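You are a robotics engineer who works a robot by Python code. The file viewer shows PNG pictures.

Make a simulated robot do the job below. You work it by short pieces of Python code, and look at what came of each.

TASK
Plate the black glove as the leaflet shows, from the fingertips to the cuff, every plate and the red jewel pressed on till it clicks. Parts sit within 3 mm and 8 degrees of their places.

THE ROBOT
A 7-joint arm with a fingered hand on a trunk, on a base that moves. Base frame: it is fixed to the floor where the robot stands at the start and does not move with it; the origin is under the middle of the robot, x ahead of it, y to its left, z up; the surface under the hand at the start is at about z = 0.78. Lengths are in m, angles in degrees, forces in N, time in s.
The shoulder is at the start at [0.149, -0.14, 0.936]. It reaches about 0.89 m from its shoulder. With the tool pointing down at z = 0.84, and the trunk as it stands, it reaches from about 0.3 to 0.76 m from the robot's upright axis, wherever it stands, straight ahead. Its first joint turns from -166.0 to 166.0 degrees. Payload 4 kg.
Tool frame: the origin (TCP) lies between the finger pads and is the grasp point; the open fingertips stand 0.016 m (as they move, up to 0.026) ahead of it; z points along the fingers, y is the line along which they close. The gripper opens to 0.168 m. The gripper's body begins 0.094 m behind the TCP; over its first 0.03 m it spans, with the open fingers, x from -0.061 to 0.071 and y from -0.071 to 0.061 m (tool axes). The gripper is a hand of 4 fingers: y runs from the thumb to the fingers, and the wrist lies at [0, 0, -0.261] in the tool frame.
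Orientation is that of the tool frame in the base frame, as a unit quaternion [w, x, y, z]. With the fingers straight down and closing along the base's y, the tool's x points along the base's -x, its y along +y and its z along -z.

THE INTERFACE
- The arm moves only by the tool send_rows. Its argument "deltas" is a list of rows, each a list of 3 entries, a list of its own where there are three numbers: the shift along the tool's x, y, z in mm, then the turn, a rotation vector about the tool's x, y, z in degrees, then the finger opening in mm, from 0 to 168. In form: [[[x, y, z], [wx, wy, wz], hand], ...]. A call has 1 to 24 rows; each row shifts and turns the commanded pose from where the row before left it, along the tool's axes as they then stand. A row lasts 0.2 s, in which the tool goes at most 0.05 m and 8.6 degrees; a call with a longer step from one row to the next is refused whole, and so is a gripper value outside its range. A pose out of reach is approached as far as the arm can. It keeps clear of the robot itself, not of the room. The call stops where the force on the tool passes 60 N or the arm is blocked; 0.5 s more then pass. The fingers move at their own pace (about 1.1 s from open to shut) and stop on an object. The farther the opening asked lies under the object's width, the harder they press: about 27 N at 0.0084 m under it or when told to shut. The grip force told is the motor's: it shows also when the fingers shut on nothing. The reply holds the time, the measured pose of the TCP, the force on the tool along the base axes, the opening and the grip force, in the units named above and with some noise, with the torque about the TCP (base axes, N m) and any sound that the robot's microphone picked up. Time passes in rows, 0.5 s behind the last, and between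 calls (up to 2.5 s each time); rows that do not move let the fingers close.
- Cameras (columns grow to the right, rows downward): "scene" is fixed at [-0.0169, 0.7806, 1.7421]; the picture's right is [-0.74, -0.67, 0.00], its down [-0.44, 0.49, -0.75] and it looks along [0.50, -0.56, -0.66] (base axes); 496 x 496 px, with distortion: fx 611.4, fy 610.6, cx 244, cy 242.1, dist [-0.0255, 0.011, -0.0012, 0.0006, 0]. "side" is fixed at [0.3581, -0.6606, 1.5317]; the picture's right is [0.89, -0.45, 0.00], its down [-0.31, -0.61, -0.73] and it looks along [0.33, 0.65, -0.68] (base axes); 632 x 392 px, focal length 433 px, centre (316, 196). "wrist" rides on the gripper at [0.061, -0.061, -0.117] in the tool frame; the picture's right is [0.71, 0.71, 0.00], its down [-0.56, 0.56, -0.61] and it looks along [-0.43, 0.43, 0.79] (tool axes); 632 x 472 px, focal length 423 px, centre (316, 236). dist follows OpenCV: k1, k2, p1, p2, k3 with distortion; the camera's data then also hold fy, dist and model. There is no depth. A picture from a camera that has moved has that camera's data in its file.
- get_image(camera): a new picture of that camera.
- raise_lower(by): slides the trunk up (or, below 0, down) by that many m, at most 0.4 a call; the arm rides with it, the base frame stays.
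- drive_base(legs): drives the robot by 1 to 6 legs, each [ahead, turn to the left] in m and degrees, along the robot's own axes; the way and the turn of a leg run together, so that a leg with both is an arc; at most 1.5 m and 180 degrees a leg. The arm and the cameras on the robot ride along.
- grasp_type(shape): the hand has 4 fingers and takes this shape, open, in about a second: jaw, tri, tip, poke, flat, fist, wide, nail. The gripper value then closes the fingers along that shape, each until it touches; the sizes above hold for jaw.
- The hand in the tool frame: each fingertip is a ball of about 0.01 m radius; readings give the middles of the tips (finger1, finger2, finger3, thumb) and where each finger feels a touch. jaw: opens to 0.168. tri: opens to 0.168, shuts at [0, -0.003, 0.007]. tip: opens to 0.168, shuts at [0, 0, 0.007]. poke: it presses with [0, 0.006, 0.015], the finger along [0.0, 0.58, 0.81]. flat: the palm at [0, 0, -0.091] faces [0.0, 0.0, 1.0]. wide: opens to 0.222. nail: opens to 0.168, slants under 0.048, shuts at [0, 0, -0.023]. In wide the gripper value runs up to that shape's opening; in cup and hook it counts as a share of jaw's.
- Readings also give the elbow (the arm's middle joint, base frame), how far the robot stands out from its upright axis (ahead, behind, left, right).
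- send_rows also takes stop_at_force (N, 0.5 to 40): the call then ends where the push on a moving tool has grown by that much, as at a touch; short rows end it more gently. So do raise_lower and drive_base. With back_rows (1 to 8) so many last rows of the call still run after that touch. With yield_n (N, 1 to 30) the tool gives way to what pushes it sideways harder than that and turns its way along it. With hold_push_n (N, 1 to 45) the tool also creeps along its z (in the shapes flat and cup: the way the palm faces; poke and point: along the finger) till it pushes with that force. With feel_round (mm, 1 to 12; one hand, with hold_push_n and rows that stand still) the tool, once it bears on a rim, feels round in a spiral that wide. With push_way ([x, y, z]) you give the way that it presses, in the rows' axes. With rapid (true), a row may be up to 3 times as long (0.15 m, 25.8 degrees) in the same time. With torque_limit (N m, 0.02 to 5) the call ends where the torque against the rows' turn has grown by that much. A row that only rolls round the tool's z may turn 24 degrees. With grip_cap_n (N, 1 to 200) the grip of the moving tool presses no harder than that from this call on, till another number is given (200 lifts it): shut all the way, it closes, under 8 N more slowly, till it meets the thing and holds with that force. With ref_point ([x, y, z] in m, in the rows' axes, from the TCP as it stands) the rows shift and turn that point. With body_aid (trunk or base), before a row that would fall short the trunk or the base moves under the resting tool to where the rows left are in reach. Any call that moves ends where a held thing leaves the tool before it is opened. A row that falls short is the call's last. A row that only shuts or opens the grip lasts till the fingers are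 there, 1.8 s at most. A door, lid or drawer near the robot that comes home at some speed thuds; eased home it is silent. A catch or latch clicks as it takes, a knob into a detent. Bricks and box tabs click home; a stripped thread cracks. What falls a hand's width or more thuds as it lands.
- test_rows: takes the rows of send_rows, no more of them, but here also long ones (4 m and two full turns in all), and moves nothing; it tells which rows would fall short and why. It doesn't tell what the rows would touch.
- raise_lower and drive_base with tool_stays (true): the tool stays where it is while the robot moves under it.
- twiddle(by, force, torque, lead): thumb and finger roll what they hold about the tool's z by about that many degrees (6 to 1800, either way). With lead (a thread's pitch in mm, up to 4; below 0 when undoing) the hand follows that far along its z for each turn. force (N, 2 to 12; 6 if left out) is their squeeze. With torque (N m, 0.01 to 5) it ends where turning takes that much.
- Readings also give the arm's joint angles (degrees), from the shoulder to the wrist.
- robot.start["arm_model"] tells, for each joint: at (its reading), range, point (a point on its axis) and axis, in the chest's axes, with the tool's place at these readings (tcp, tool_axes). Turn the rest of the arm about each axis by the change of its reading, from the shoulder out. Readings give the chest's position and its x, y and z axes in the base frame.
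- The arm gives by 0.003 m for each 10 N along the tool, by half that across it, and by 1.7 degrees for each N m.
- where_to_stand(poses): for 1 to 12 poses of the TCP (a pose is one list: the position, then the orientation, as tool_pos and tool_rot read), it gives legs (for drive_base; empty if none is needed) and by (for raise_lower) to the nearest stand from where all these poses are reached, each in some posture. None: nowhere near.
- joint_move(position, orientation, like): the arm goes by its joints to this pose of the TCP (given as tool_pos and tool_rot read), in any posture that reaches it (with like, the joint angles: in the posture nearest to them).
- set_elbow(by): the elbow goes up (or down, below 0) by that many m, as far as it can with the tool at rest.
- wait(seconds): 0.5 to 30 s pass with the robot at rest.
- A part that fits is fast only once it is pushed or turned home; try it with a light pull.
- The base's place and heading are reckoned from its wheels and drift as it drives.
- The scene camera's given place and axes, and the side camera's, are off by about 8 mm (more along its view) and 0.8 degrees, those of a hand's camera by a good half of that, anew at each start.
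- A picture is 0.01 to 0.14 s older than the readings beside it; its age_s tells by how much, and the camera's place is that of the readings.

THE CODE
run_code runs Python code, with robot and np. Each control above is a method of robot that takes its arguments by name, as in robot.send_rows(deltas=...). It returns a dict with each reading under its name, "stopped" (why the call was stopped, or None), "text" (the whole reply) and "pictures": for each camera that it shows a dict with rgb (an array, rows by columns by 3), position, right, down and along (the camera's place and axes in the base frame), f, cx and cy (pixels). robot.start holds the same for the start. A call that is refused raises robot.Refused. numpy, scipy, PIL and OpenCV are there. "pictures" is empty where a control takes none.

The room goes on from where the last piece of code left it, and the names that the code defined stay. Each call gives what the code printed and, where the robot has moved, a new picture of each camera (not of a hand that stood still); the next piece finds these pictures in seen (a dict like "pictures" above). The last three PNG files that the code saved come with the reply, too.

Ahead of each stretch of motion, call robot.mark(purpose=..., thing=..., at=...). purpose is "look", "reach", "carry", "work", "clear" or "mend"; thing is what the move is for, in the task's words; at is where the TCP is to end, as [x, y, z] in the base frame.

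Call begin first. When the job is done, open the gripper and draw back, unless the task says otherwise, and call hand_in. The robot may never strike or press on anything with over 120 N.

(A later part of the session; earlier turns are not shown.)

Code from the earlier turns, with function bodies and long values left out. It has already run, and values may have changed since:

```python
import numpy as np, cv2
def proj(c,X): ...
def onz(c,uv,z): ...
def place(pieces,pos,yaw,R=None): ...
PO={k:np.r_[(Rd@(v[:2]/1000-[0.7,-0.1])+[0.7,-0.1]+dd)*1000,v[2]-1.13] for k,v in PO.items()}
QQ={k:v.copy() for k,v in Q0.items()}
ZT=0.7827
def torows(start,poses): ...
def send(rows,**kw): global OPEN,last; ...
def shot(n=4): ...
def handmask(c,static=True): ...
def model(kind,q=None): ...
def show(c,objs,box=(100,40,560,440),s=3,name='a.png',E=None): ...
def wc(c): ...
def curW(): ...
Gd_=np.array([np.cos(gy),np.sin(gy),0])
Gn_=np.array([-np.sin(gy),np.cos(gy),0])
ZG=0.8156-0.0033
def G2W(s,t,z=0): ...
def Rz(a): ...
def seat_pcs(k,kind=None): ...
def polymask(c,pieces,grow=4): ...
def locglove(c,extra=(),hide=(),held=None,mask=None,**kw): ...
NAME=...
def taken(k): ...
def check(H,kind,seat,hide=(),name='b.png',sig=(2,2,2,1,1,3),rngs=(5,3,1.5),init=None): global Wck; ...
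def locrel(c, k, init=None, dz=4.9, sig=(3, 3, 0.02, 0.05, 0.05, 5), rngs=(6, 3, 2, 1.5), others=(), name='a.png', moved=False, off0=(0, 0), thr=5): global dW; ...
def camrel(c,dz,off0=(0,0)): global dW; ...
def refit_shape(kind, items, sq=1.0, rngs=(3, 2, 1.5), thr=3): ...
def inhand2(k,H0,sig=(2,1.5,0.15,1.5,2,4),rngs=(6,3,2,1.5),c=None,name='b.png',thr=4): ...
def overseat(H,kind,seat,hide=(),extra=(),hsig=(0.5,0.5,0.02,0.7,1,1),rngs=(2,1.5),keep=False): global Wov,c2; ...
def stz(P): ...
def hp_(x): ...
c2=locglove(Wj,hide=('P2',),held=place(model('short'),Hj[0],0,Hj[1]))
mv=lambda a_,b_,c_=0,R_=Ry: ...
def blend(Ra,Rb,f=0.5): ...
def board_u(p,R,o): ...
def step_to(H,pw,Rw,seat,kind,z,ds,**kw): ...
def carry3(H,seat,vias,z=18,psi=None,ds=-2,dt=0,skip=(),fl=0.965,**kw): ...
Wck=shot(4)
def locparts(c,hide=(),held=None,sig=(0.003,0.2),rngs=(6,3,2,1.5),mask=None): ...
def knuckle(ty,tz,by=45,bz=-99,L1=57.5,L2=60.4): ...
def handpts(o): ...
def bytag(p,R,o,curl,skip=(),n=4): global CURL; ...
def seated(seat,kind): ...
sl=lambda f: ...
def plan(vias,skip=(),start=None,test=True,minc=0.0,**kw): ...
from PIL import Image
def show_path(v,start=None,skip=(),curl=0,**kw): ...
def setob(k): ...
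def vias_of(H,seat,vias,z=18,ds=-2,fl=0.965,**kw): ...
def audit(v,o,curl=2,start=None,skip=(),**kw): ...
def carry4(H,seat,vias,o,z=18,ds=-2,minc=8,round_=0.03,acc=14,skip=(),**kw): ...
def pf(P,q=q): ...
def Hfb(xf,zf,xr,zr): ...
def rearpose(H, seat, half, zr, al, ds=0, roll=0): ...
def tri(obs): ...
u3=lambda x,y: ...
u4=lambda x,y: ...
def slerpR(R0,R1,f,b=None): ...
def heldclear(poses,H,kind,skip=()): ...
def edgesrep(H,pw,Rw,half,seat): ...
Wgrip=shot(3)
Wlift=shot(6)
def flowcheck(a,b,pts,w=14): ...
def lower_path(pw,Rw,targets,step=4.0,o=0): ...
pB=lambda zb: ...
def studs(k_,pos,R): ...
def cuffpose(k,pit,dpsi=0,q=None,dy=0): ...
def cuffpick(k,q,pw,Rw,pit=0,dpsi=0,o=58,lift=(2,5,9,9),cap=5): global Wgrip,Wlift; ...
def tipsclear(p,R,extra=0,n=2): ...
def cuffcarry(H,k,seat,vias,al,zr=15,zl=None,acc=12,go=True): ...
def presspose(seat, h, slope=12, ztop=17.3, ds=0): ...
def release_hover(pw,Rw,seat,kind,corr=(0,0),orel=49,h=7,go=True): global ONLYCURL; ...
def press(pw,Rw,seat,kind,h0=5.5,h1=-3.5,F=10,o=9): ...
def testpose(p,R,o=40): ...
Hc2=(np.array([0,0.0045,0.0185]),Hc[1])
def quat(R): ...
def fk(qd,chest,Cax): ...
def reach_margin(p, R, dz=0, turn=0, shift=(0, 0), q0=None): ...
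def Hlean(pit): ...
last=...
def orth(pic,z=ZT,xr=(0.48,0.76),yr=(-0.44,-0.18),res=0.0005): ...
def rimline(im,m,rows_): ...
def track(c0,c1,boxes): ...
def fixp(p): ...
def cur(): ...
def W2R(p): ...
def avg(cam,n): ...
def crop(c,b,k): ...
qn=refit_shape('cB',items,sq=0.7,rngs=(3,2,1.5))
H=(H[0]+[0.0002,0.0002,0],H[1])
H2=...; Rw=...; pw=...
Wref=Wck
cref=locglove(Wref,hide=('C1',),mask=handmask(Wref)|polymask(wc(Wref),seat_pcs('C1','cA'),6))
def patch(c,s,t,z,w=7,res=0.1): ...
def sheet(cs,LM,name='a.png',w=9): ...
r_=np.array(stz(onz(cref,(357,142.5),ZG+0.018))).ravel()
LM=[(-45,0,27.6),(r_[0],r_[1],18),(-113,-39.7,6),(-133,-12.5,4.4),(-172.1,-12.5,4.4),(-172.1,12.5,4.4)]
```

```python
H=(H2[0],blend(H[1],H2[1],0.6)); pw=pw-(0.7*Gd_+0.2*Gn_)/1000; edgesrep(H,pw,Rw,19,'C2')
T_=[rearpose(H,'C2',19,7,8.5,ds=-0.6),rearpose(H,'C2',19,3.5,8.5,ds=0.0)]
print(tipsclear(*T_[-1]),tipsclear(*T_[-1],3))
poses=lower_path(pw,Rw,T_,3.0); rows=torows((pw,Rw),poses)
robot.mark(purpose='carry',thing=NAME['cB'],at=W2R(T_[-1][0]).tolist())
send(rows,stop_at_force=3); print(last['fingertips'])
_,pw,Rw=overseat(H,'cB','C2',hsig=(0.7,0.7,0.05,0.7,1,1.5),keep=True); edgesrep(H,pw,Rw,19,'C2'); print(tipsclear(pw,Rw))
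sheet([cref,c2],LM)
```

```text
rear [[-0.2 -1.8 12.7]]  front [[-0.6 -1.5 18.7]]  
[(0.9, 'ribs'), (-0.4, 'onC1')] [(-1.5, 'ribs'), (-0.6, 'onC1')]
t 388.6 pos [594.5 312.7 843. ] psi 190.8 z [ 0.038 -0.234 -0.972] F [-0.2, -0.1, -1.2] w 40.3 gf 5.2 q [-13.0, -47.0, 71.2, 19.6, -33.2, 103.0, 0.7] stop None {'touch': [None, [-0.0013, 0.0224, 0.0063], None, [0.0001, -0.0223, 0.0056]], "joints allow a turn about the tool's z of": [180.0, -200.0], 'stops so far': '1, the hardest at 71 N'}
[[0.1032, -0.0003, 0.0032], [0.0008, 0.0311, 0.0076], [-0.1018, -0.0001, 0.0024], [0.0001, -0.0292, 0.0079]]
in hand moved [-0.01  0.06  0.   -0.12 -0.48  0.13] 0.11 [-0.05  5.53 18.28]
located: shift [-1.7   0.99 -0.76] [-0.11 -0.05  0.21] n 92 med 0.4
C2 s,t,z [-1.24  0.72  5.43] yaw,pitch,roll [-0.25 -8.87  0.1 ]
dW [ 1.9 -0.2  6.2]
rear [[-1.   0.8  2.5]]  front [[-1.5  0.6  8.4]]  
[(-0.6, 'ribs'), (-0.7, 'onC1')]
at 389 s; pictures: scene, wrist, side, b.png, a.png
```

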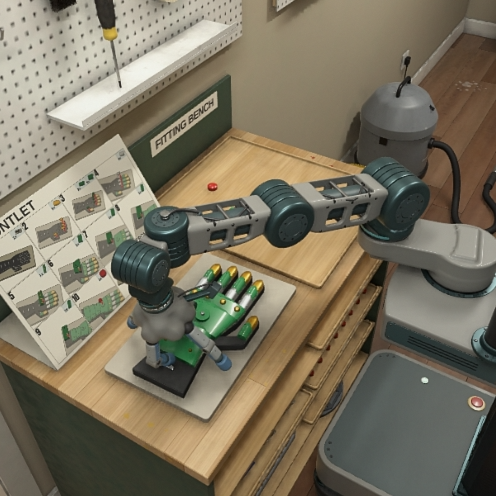

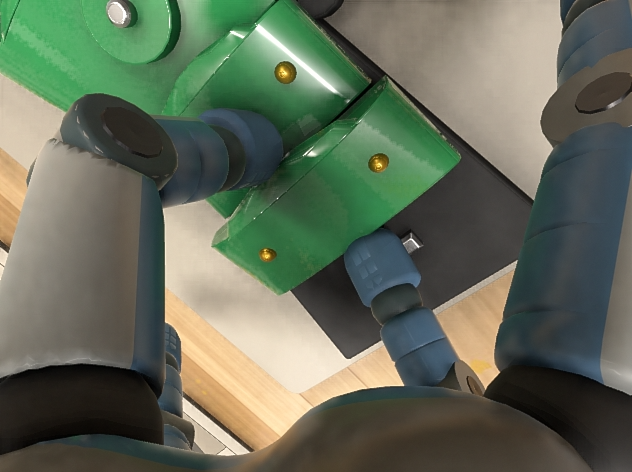

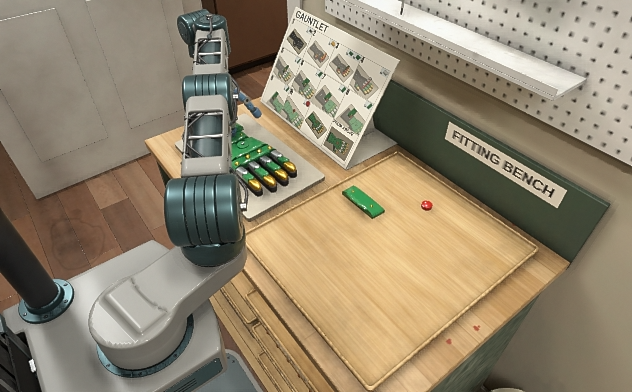

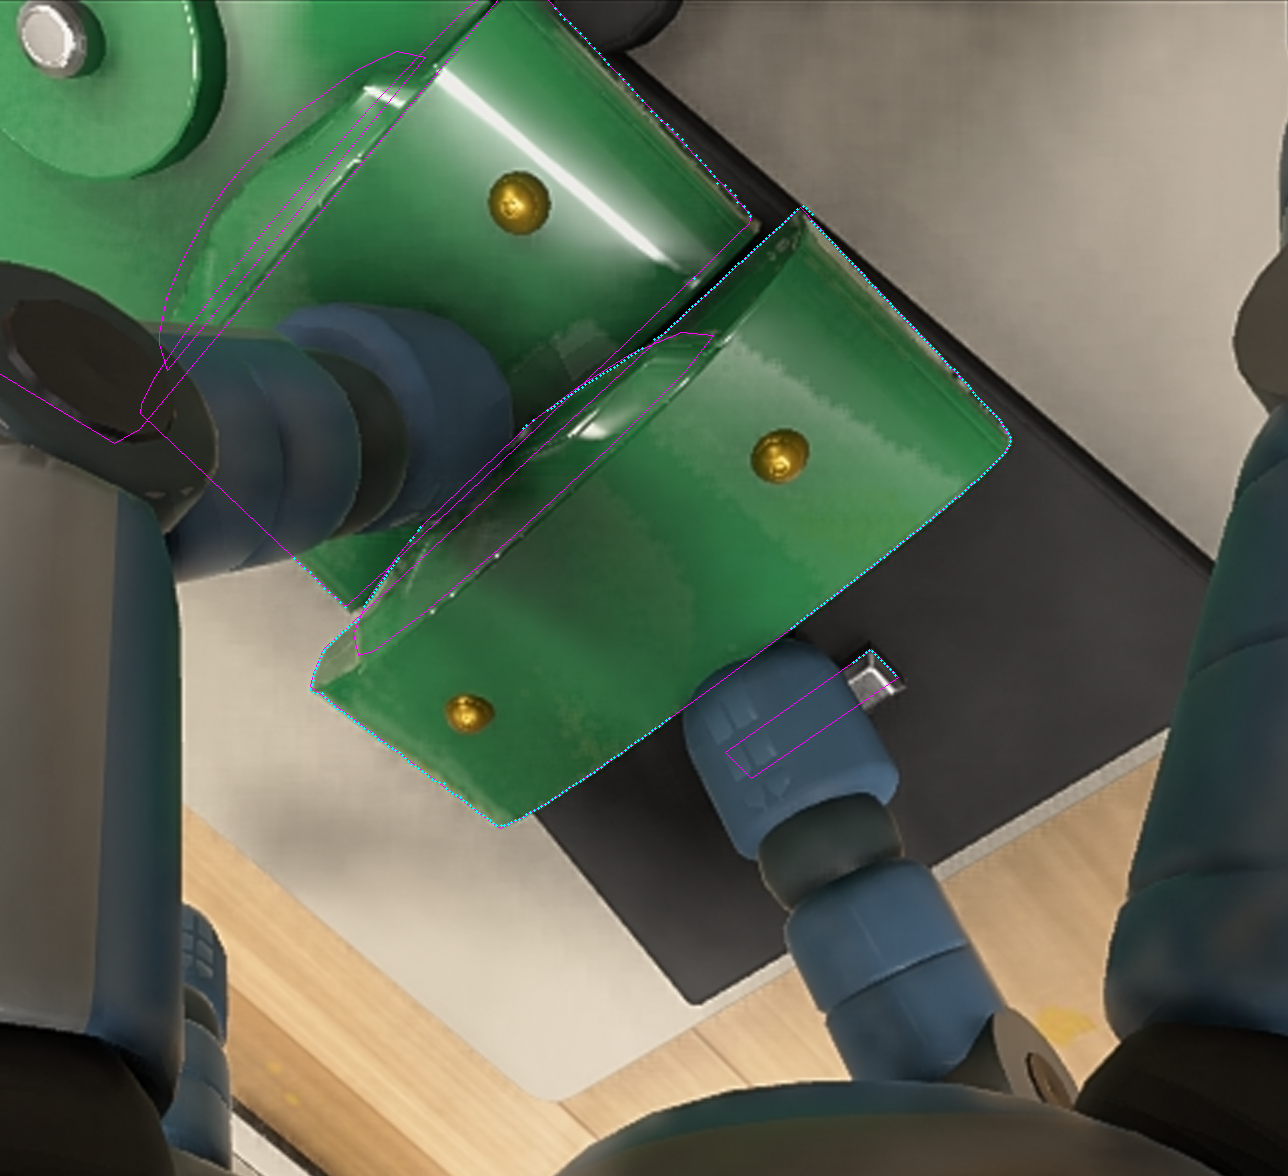

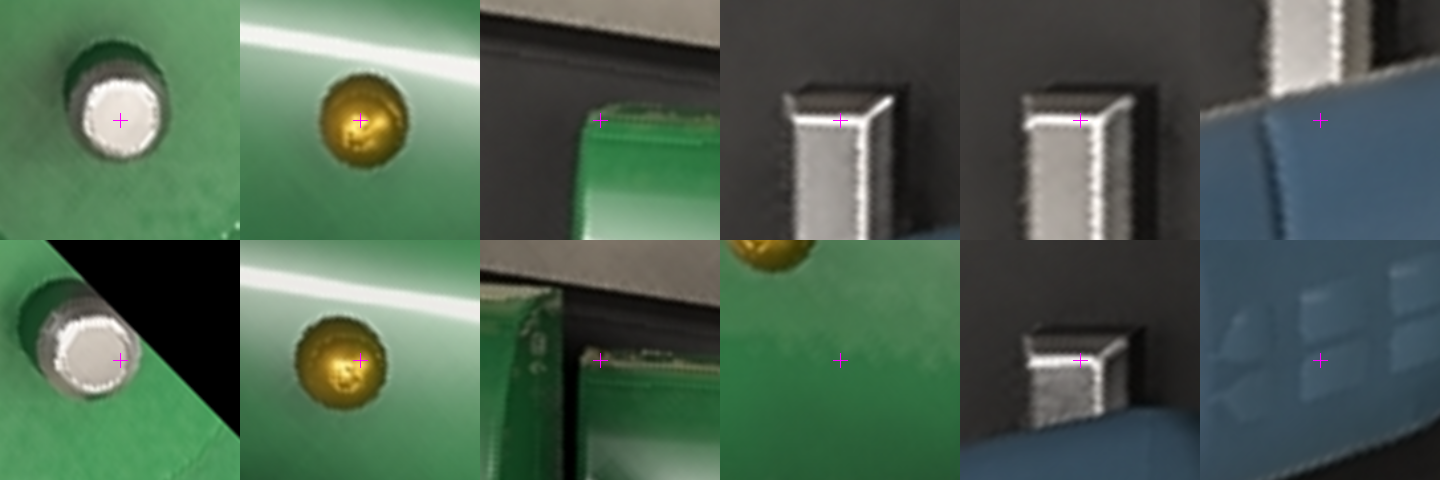

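```python
pw=pw+(1.3*Gd_-0.15*Gn_)/1000
release_hover(pw,Rw,'C2','cB',corr=(0,-0.6),h=8)
pw,Rw,a,b=check(None,'cB','C2')
cck=locglove(Wck,hide=('C2',),mask=handmask(Wck)|polymask(wc(Wck),seat_pcs('C2','cB'),6)); sheet([cref,cck],LM[:3]+[(-130.6,-28.5,18)]+LM[4:])
```

```text
[[-132.     0.    24.5]] [(-0.8, 'ribs', 'tip+'), (0.6, 'onC1', 'tip-')]
[[-132.    0.   25.]] [(-0.4, 'ribs', 'tip+'), (1.1, 'onC1', 'tip-')]
[[-132.     0.    28.5]] [(2.3, 'tmp', 'tip+'), (2.4, 'ribs', 'tip+')]
[[-134.1    0.    38.1]] [(7.6, 'tmp', 'tip+'), (11.0, 'ribs', 'tip+')]
[[-136.3   -0.    43.7]] [(9.0, 'tmp', 'tip-'), (20.1, 'onC1', 'tip-')]
[[-136.3   -0.    42.7]] [(6.6, 'tmp', 'tip-'), (19.9, 'onC1', 'tip-')]
[[-136.3   -0.    40.7]] [(4.6, 'tmp', 'tip-'), (18.0, 'onC1', 'tip-')]
every row is in reach
t 391.5 pos [593.6 314.6 859.3] psi 191.4 z [ 0.038 -0.2   -0.979] F [0.8, -0.4, 0.6] w 12.9 gf 1.5 q [-12.2, -48.0, 68.1, 21.9, -32.4, 101.8, -0.5] stop None {"joints allow a turn about the tool's z of": [180.0, -200.0], 'stops so far': '1, the hardest at 71 N'}
[[0.1214, -0.0005, -0.0099], [-0.0003, 0.0126, 0.0035], [-0.1218, 0.0002, -0.0105], [-0.0006, -0.0123, 0.0048]]
located: shift [ 1.06 -0.51  0.17] [-0.07 -0.05  0.25] n 109 med 0.55
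seen C2 s,t,z [0.56 0.01 1.96] yaw,pitch,roll [ 0.26 -0.4  -0.59]
located: shift [ 1.06 -0.51  0.17] [-0.07 -0.05  0.25] n 109 med 0.55
at 392 s; pictures: scene, wrist, side, b.png, a.png
```

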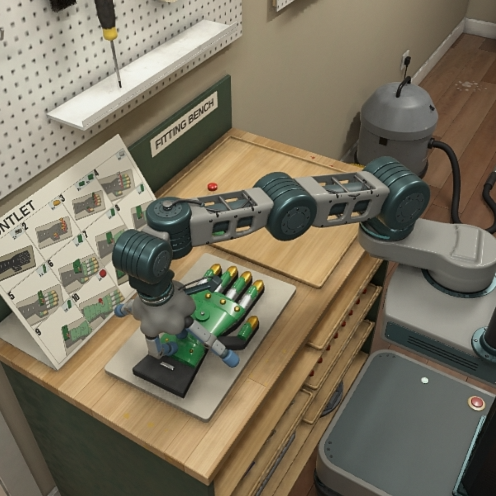

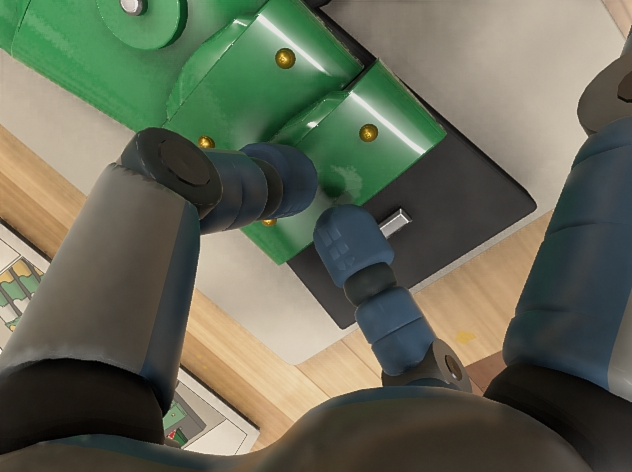

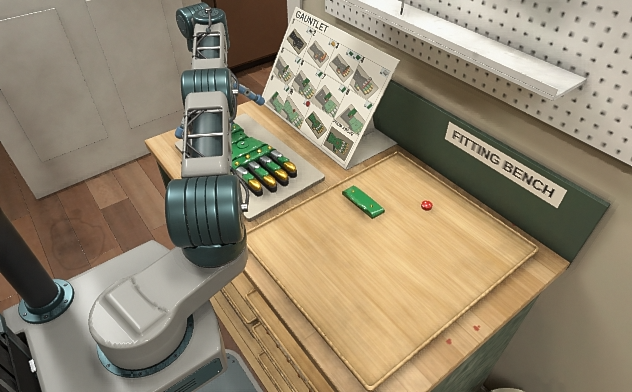

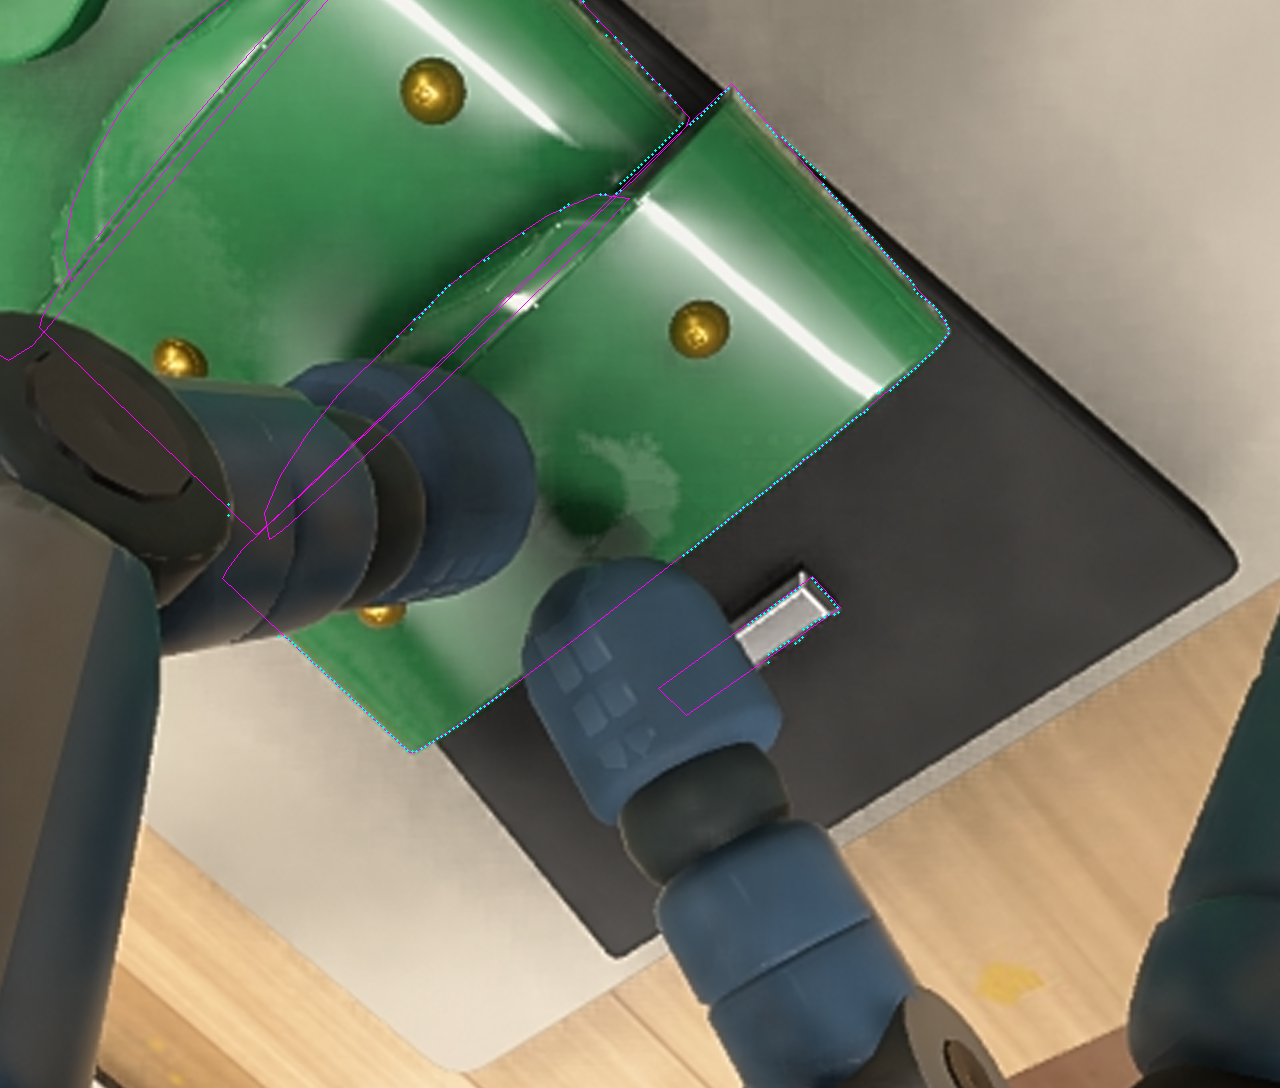

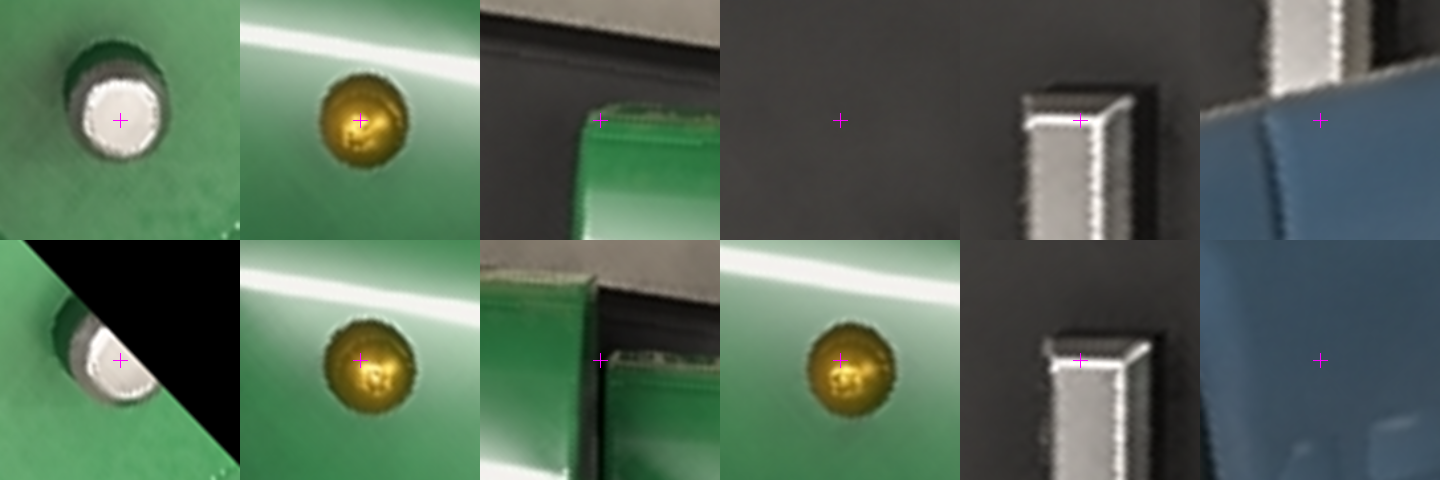

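```python
press(pw,Rw,'C2','cB',h0=5.0,h1=-3.5,F=9)
pw,Rw,a,b=check(None,'cB','C2'); print(stz(pw))
```

```text
t 393.5 pos [592.7 317.1 850.7] psi 191.3 z [ 0.04  -0.202 -0.979] F [-0.1, -0.2, 7.4] w 8.9 gf 0.1 q [-12.3, -47.9, 69.9, 20.4, -33.2, 101.7, 0.5] stop None {'touch': [None, None, None, [-0.0018, -0.0143, 0.018]], "joints allow a turn about the tool's z of": [180.0, -200.0], 'heard': 'snap', 'stops so far': '1, the hardest at 71 N'}
[[0.1239, 0.0003, -0.0129], [0.0008, 0.0142, 0.0074], [-0.1245, -0.0004, -0.0122], [-0.0006, -0.0132, 0.0064]]
located: shift [ 1.27 -0.27 -2.47] [-0.   -0.    0.18] n 106 med 0.79
seen C2 s,t,z [ 0.39  0.21 -0.69] yaw,pitch,roll [ 0.02 -0.02 -0.58]
[[-136.8   -0.1   31.2]]
at 394 s; pictures: scene, wrist, side, b.png
```

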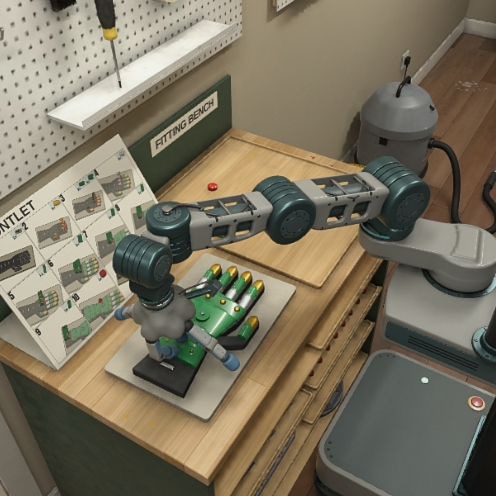

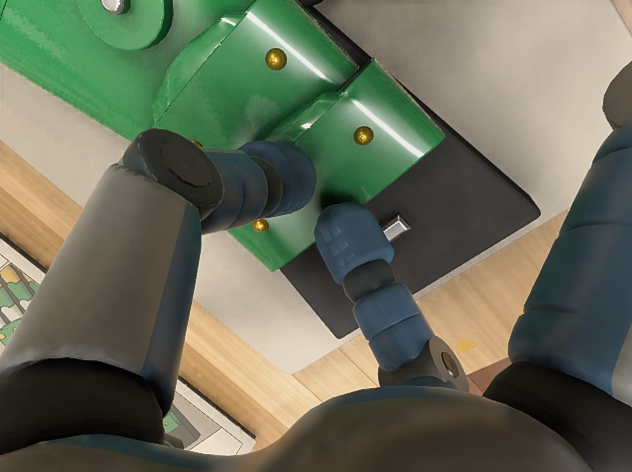

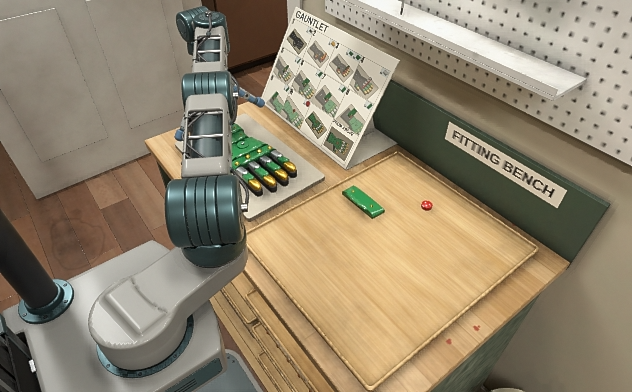

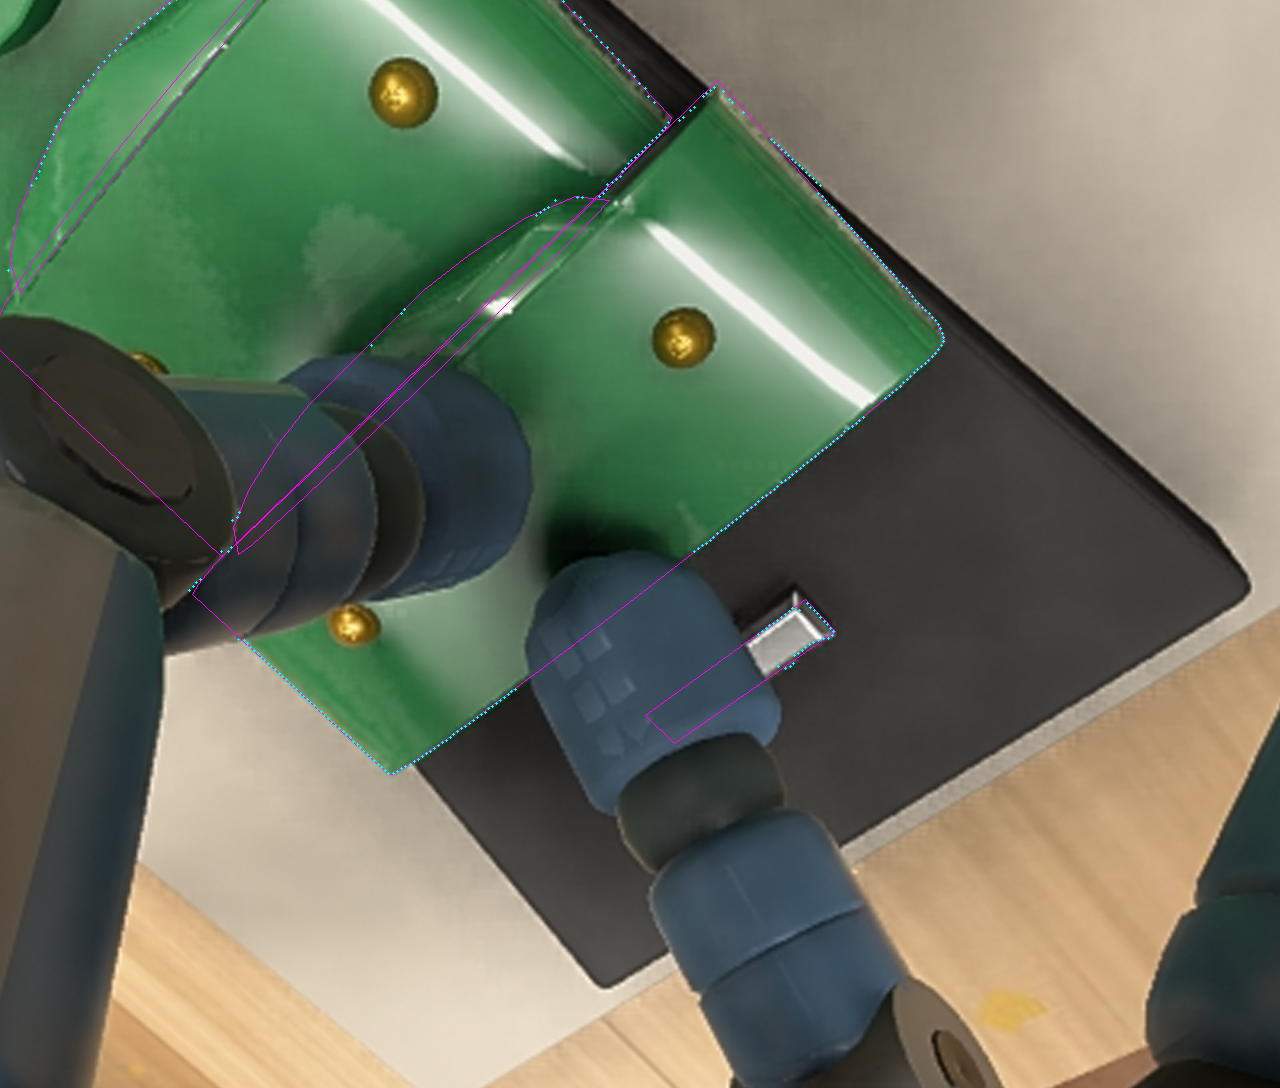

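```python
seated('C2','cB'); Wref2=Wck; ONLYCURL=False
g,R1=cuffpose('cC',0,0); p0,R0=curW(); to=g+[0,0,0.012]
v=[(p0+[0,0,0.014],R0,14),(np.array([0.603,0.27,0.874]),slerpR(R0,R1,0.08),35),(np.array([0.685,0.07,0.872]),slerpR(R0,R1,0.62),57),(np.r_[g[:2]+[-0.012,0.004],0.84],slerpR(R0,R1,0.97),57),(to,R1,57)]
poses,m=audit(v,0,curl=0,start=(p0,R0,9),acc=13,round_=0.02,wmax=8.5)
print([min(x for x in bytag(p_,R_,o_,0,n=40) if x[1]=='leaflet') for p_,R_,o_ in poses])
```

```text
[589. 322. 855.] 191.7 [(8.5, 'onC2', 'tip-'), (19.9, 'onC1', 'tip-'), (24.2, 'glove', 'tip+')]
[594. 304. 865.] 189.2 [(15.3, 'onC2', 'tip+'), (23.3, 'onC1', 'tip-'), (28.5, 'ribs', 'tip+')]
[603. 272. 872.] 184.6 [(16.9, 'onC2', 'tip+'), (23.8, 'onB', 'tip-'), (25.6, 'onC1', 'tip+')]
[617. 237. 874.] 176.3 [(18.6, 'onC1', 'tip+'), (23.6, 'onB', 'tip+'), (33.6, 'onK', 'tip-')]
[631. 203. 873.] 167.8 [(20.7, 'onB', 'tip+'), (29.1, 'onK', 'tip-'), (35.8, 'onC1', 'tip+')]
[645. 168. 873.] 159.4 [(22.1, 'onB', 'tip+'), (22.7, 'onK', 'tip+'), (33.5, 'onP3', 'tip+')]
[659. 134. 873.] 150.9 [(22.7, 'onP3', 'tip+'), (27.7, 'onK', 'tip+'), (30.7, 'onP2', 'tip+')]
[673.  99. 872.] 142.5 [(22.5, 'onP2', 'tip+'), (28.7, 'onP1', 'tip+'), (30.2, 'onP3', 'tip+')]
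[689.  66. 870.] 134.0 [(32.6, 'onP1', 'tip+'), (41.1, 'onK', 'idle+'), (41.2, 'glove', 'tip+')]
[713.  35. 863.] 125.9 [(35.6, 'onR3', 'idle+'), (40.1, 'onR2', 'idle+'), (44.4, 'onM3', 'idle+')]
[738.   4. 854.] 117.8 [(28.2, 'onP2', 'idle+'), (32.8, 'onP1', 'idle+'), (36.1, 'onR2', 'idle+')]
[762. -26. 846.] 109.7 [(30.4, 'cC', 'tip+'), (35.7, 'onP1', 'idle+'), (43.2, 'glove', 'idle+')]
[782. -49. 837.] 103.2 [(22.7, 'cC', 'tip+'), (50.5, 'glove', 'idle+'), (53.9, 'tray', 'idle-')]
[791. -53. 820.] 101.2 [(11.0, 'cC', 'tip+'), (37.7, 'tray', 'idle-'), (39.3, 'glove', 'idle+')]
[793. -54. 814.] 100.6 [(9.2, 'cC', 'tip+'), (31.9, 'tray', 'idle-'), (36.6, 'glove', 'idle+')]
[(96.7, 'leaflet', 'idle-'), (99.9, 'leaflet', 'idle-'), (100.9, 'leaflet', 'idle-'), (97.5, 'leaflet', 'idle-'), (95.0, 'leaflet', 'idle-'), (94.6, 'leaflet', 'idle-'), (96.2, 'leaflet', 'idle-'), (104.8, 'leaflet', 'idle-'), (118.3, 'leaflet', 'fing+'), (94.5, 'leaflet', 'fing+'), (75.2, 'leaflet', 'fing+'), (80.6, 'leaflet', 'fing+'), (87.4, 'leaflet', 'idle+'), (67.4, 'leaflet', 'idle+'), (60.8, 'leaflet', 'idle+')]
at 394 s; pictures: none, as the robot has not moved
```

```python
pc=p0-[0,0,0.002]
rows=torows((pc,R0),[(p0,R0,12)])+plan(v,start=(p0,R0,12),acc=13,round_=0.02,wmax=8.5,minc=4)
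robot.mark(purpose='reach',thing=NAME['cC'],at=W2R(g).tolist())
send(rows); Wn=shot(6)
QQ['cC']=np.array([38.0,111.3,107.6,7.0,6.7,12.6,22.8,6.9,74.5,16.1,2.2])
q,pw,Rw=locrel(Wn,'cC',dz=5.2,name=None,rngs=(8,4,2,1.5)); cc=camrel(Wn,5.2)
show(cc,[place(model('cC'),np.r_[q[:2]/1000,ZT],0,Rz(q[2]))],(160,20,480,320),4,'a.png')
for i in (1,3): print(pf(pw+Rw@np.array(last['fingertips'][i]),q).round(1))
```

```text
15 rows, clearance (np.float64(8.5), 'onC2', 'tip', 0)
every row is in reach
t 397.1 pos [791.3 -60.2 817.3] psi 100.0 z [-0.099 -0.024 -0.995] F [0.6, -0.6, -0.9] w 56.4 gf 0.0 q [64.8, -86.0, 64.1, 37.0, -17.1, 84.3, 36.5] stop None {"joints allow a turn about the tool's z of": [150.0, -260.0], 'stops so far': '1, the hardest at 71 N'}
cC [ 797.7  -56.7 -169.7] diff [ 1.7 -3.2 -0.3] err 0.19 460
tool [790.5 -54.  812.8] 100.3 [-0.096 -0.023 -0.995]
[-30.4  -3.9  19.1]
[44.6 -3.6 27.7]
at 397 s; pictures: scene, wrist, side, a.png
```

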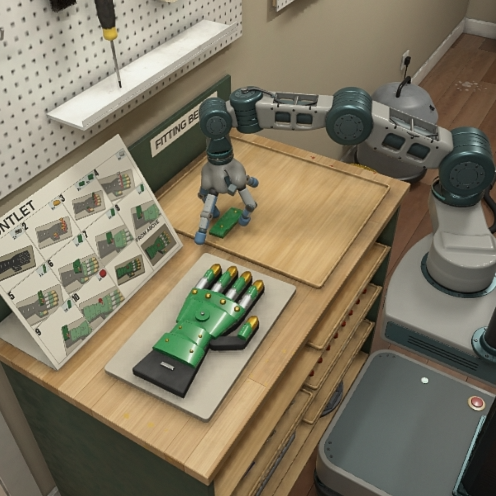

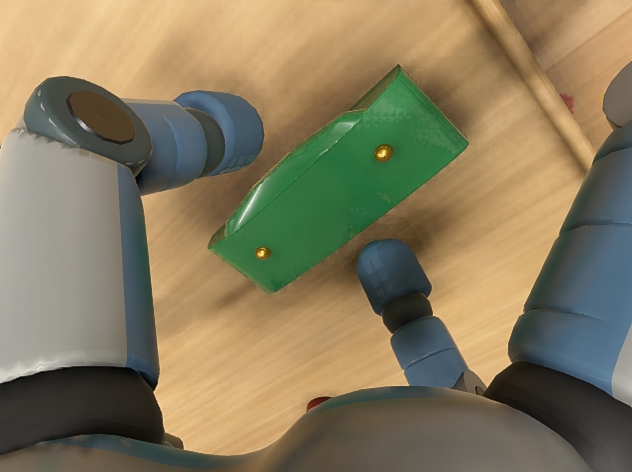

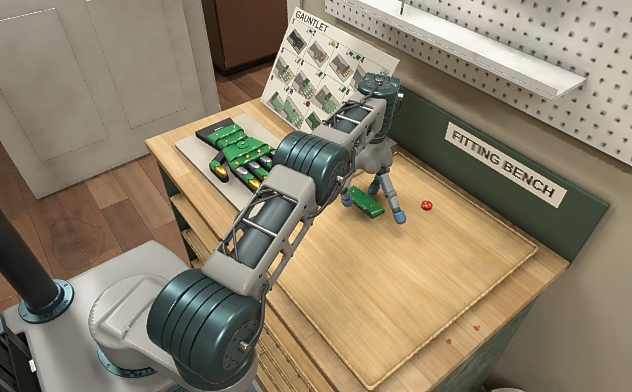

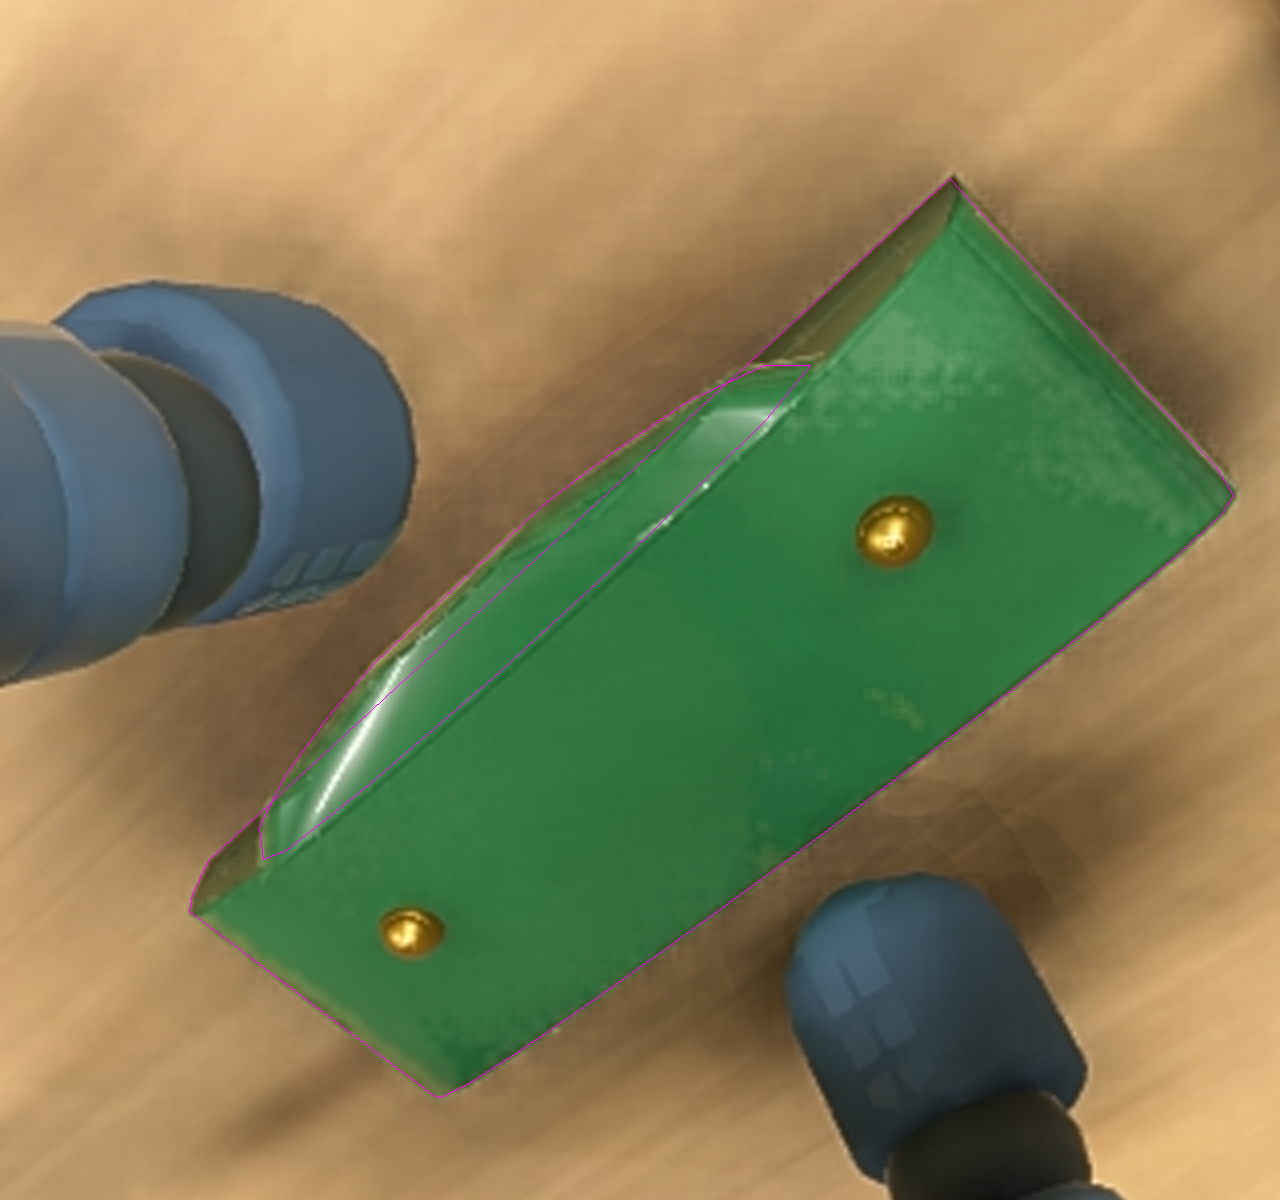

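```python
PO['cC']=q; setob('cC')
H=cuffpick('cC',q,pw,Rw,0,0,o=57,cap=6)
```

```text
[[(5.5, 'cC', 'tip+'), (28.1, 'tray', 'idle-')], [(6.2, 'cC', 'tip-'), (25.9, 'tray', 'idle-')], [(3.9, 'cC', 'tip-'), (21.3, 'tray', 'idle-')]]
t 398.3 pos [796.3 -64.  808.2] psi 100.1 z [-0.092 -0.014 -0.996] F [1.1, 0.0, -0.9] w 54.0 gf 0.1 q [65.3, -85.8, 65.5, 36.1, -16.6, 83.3, 35.2] stop None {"joints allow a turn about the tool's z of": [150.0, -260.0], 'stops so far': '1, the hardest at 71 N'}
t 400.4 pos [797.4 -64.2 806.7] psi 100.1 z [-0.093 -0.011 -0.996] F [0.5, 0.9, 2.2] w 43.1 gf 5.8 q [66.0, -86.5, 66.1, 35.5, -15.9, 83.1, 34.6] stop None {'mean force': [0.45, 0.13, 2.06], 'touch': [None, [-0.0007, 0.0237, 0.0105], None, [0.0005, -0.0223, 0.0047]], "joints allow a turn about the tool's z of": [150.0, -260.0], 'stops so far': '1, the hardest at 71 N'}
[[0.1086, -0.0004, -0.0014], [-0.0002, 0.029, 0.0056], [-0.1092, 0.0002, -0.0011], [-0.0003, -0.0309, 0.006]]
in hand [ 0.72  4.1  17.82] [-90.11   4.96   0.49] [89.89  4.96  0.49] err 0.19 438
planned [ 0.    4.49 19.33] [-0.11 -0.57  0.5 ]
t 401.8 pos [797.7 -64.3 829.9] psi 100.1 z [-0.092 -0.014 -0.996] F [0.2, 0.4, -0.7] w 42.8 gf 6.2 q [63.3, -83.5, 61.5, 39.2, -18.6, 84.1, 36.9] stop None {'touch': [None, [-0.0003, 0.0212, 0.0066], None, [0.0, -0.0234, 0.0052]], "joints allow a turn about the tool's z of": [150.0, -260.0], 'stops so far': '1, the hardest at 71 N'}
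[[0.1019, -0.0002, 0.0027], [-0.0002, 0.029, 0.0056], [-0.1094, 0.0002, -0.0001], [-0.0003, -0.0309, 0.006]]
in hand [ 0.71  4.09 17.96] [-90.02   4.47   0.82] [89.98  4.47  0.82] err 0.22 428
moved [-0.01 -0.01  0.14] [ 0.09 -0.5   0.33]
at 402 s; pictures: scene, wrist, side, a.png
```

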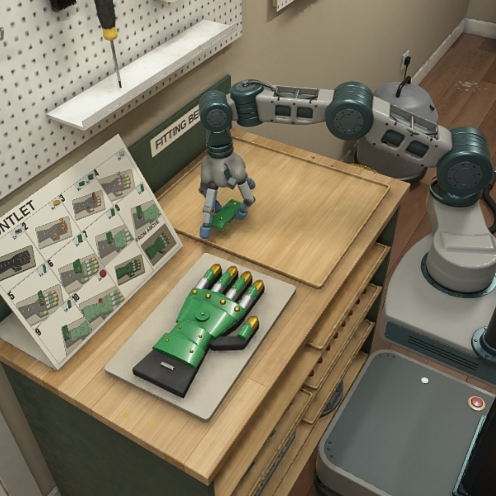

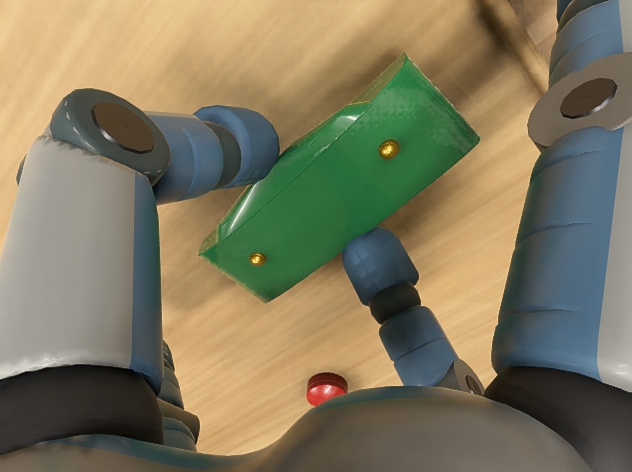

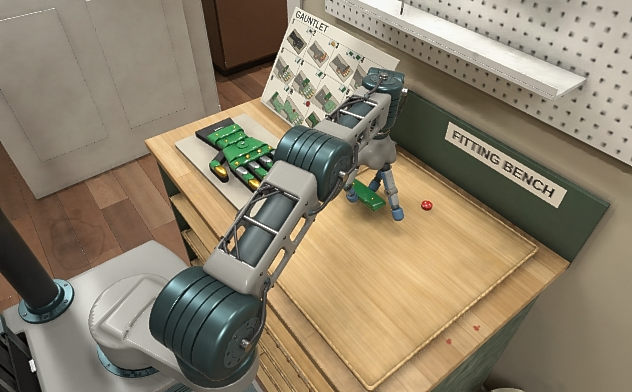

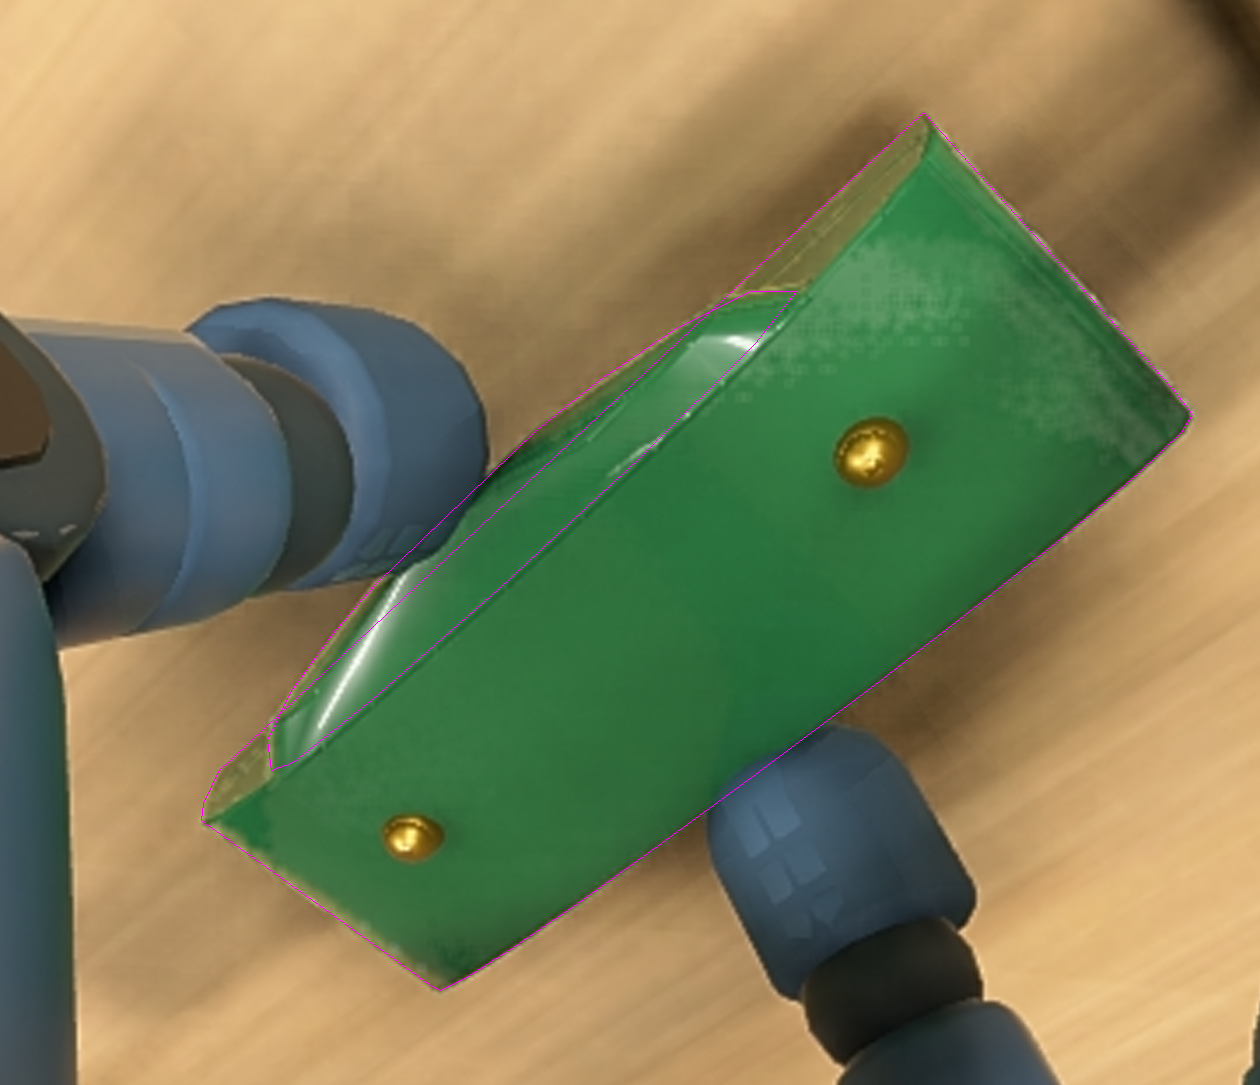

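```python
print(flowcheck(Wgrip,Wlift,[(388,149),(258,259)],7))
qg,pwg,Rwg=locrel(Wgrip,'cC',dz=5.0,name=None); print('rear tip centre at touch',pf(pwg+Rwg@np.array(Wgrip['r']['fingertips'][1]),qg))
items=[]
for pic in (Wn,Wgrip):
    qq,_,_=locrel(pic,'cC',dz=5.0,name=None); items.append((camrel(pic,5.0),np.r_[qq[:2]/1000,ZT],Rz(qq[2]),[2,2,0.5,0.2,0.2,1]))
qn=refit_shape('cC',items,sq=0.6,rngs=(3,2,1.5)); QQ['cC']=qn
Hg=inhand2('cC',H,sig=(2,2,1,3,2,2),rngs=(3,2,1.5),name=None,c=Wgrip); H=inhand2('cC',Hg,sig=(2,2,0.3,3,2,2),rngs=(3,2,1.5),name=None,c=Wlift)
print('jewel',onz(camrel(Wlift,5.0),(327,395),ZT+0.008))
taken('cC'); ONLYCURL=True
for al in (9,10.5,12):
    for zr in (1,2):
        p1,R1=rearpose((H[0]+[0,0,0.0003],H[1]),'C3',19,zr,al); print(al,zr,tipsclear(p1,R1),tipsclear(p1,R1,3))
vC=[(0.775,-0.045,0.846,0.06),(0.70,0.05,0.870,0.35),(0.640,0.17,0.876,0.65),(0.602,0.28,0.873,0.87)]
cuffcarry(H,'cC','C3',vC,9.5,zr=13,zl=0.866,acc=13,go=False)
```

```text
[[ 0.07 -0.54]
 [ 0.42  0.23]]
cC [ 799.3  -56.1 -169.7] diff [ 1.6  0.6 -0. ] err 0.22 435
tool [796.9 -57.3 801.4] 100.4 [-0.09  -0.014 -0.996]
rear tip centre at touch [-25.844    0.8609  10.4928]
cC [ 797.7  -56.7 -169.8] diff [ 0.1 -0.  -0.1] err 0.18 463
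tool [790.5 -54.  813. ] 100.3 [-0.096 -0.023 -0.995]
cC [ 799.3  -56.1 -169.7] diff [ 1.6  0.6 -0. ] err 0.22 435
tool [796.9 -57.3 801.4] 100.4 [-0.09  -0.014 -0.996]
shape [ 38.04 111.85 107.6    7.18   7.19  12.47  22.9    6.98  74.04  16.21   2.2 ]
poses [[ 0.07 -0.09 -0.08  0.11  0.02  0.15]
 [ 0.11 -0.09  0.25 -0.09  0.07  0.09]]
[0.08, 0.09]
in hand [ 0.56  4.28 18.13] [-89.99   5.11   0.19] [90.01  5.11  0.19] err 0.09 437
in hand [ 0.62  4.24 18.21] [-89.9    4.52   0.57] [90.1   4.52  0.57] err 0.14 428
jewel [ 0.9272 -0.139   0.7907]
9 1 [(1.5, 'glove'), (-1.2, 'onC2')] [(0.8, 'glove'), (-1.3, 'onC2')]
9 2 [(2.5, 'glove'), (-0.2, 'onC2')] [(1.8, 'glove'), (-0.3, 'onC2')]
10.5 1 [(1.2, 'glove'), (0.3, 'onC2')] [(0.5, 'glove'), (0.2, 'onC2')]
10.5 2 [(2.2, 'glove'), (1.2, 'onC2')] [(1.5, 'glove'), (1.2, 'onC2')]
12 1 [(1.0, 'glove'), (1.7, 'onC2')] [(0.2, 'glove'), (1.7, 'onC2')]
12 2 [(2.0, 'glove'), (2.7, 'onC2')] [(1.2, 'glove'), (2.7, 'onC2')]
[(34.3, 'rim', 'idle+'), (45.5, 'glove', 'idle+'), (33.7, 'onP1', 'idle+'), (22.8, 'onP1', 'idle+'), (24.9, 'onR2', 'idle+'), (29.1, 'onM3', 'idle+'), (22.4, 'onP2', 'tip+'), (24.3, 'onP3', 'tip+'), (22.5, 'onK', 'tip+'), (20.6, 'onB', 'tip+'), (18.8, 'onC1', 'tip+'), (16.1, 'onC2', 'tip+'), (22.1, 'onC2', 'tip+'), (24.0, 'onC2', 'tip-'), (15.2, 'onC2', 'tip-'), (11.1, 'onC2', 'tip-')] [(31.3, 'rim'), (36.8, 'rim'), (44.1, 'rim'), (44.2, 'onP1'), (23.1, 'onP1'), (21.7, 'onR2'), (21.7, 'onR3'), (19.3, 'onK'), (18.2, 'onK'), (14.2, 'onB'), (16.4, 'onB'), (16.6, 'onC2'), (17.9, 'onC2'), (20.4, 'onC2'), (11.6, 'onC2'), (7.6, 'onC2')]
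16 every row is in reach
at 402 s; pictures: scene, wrist, side
```

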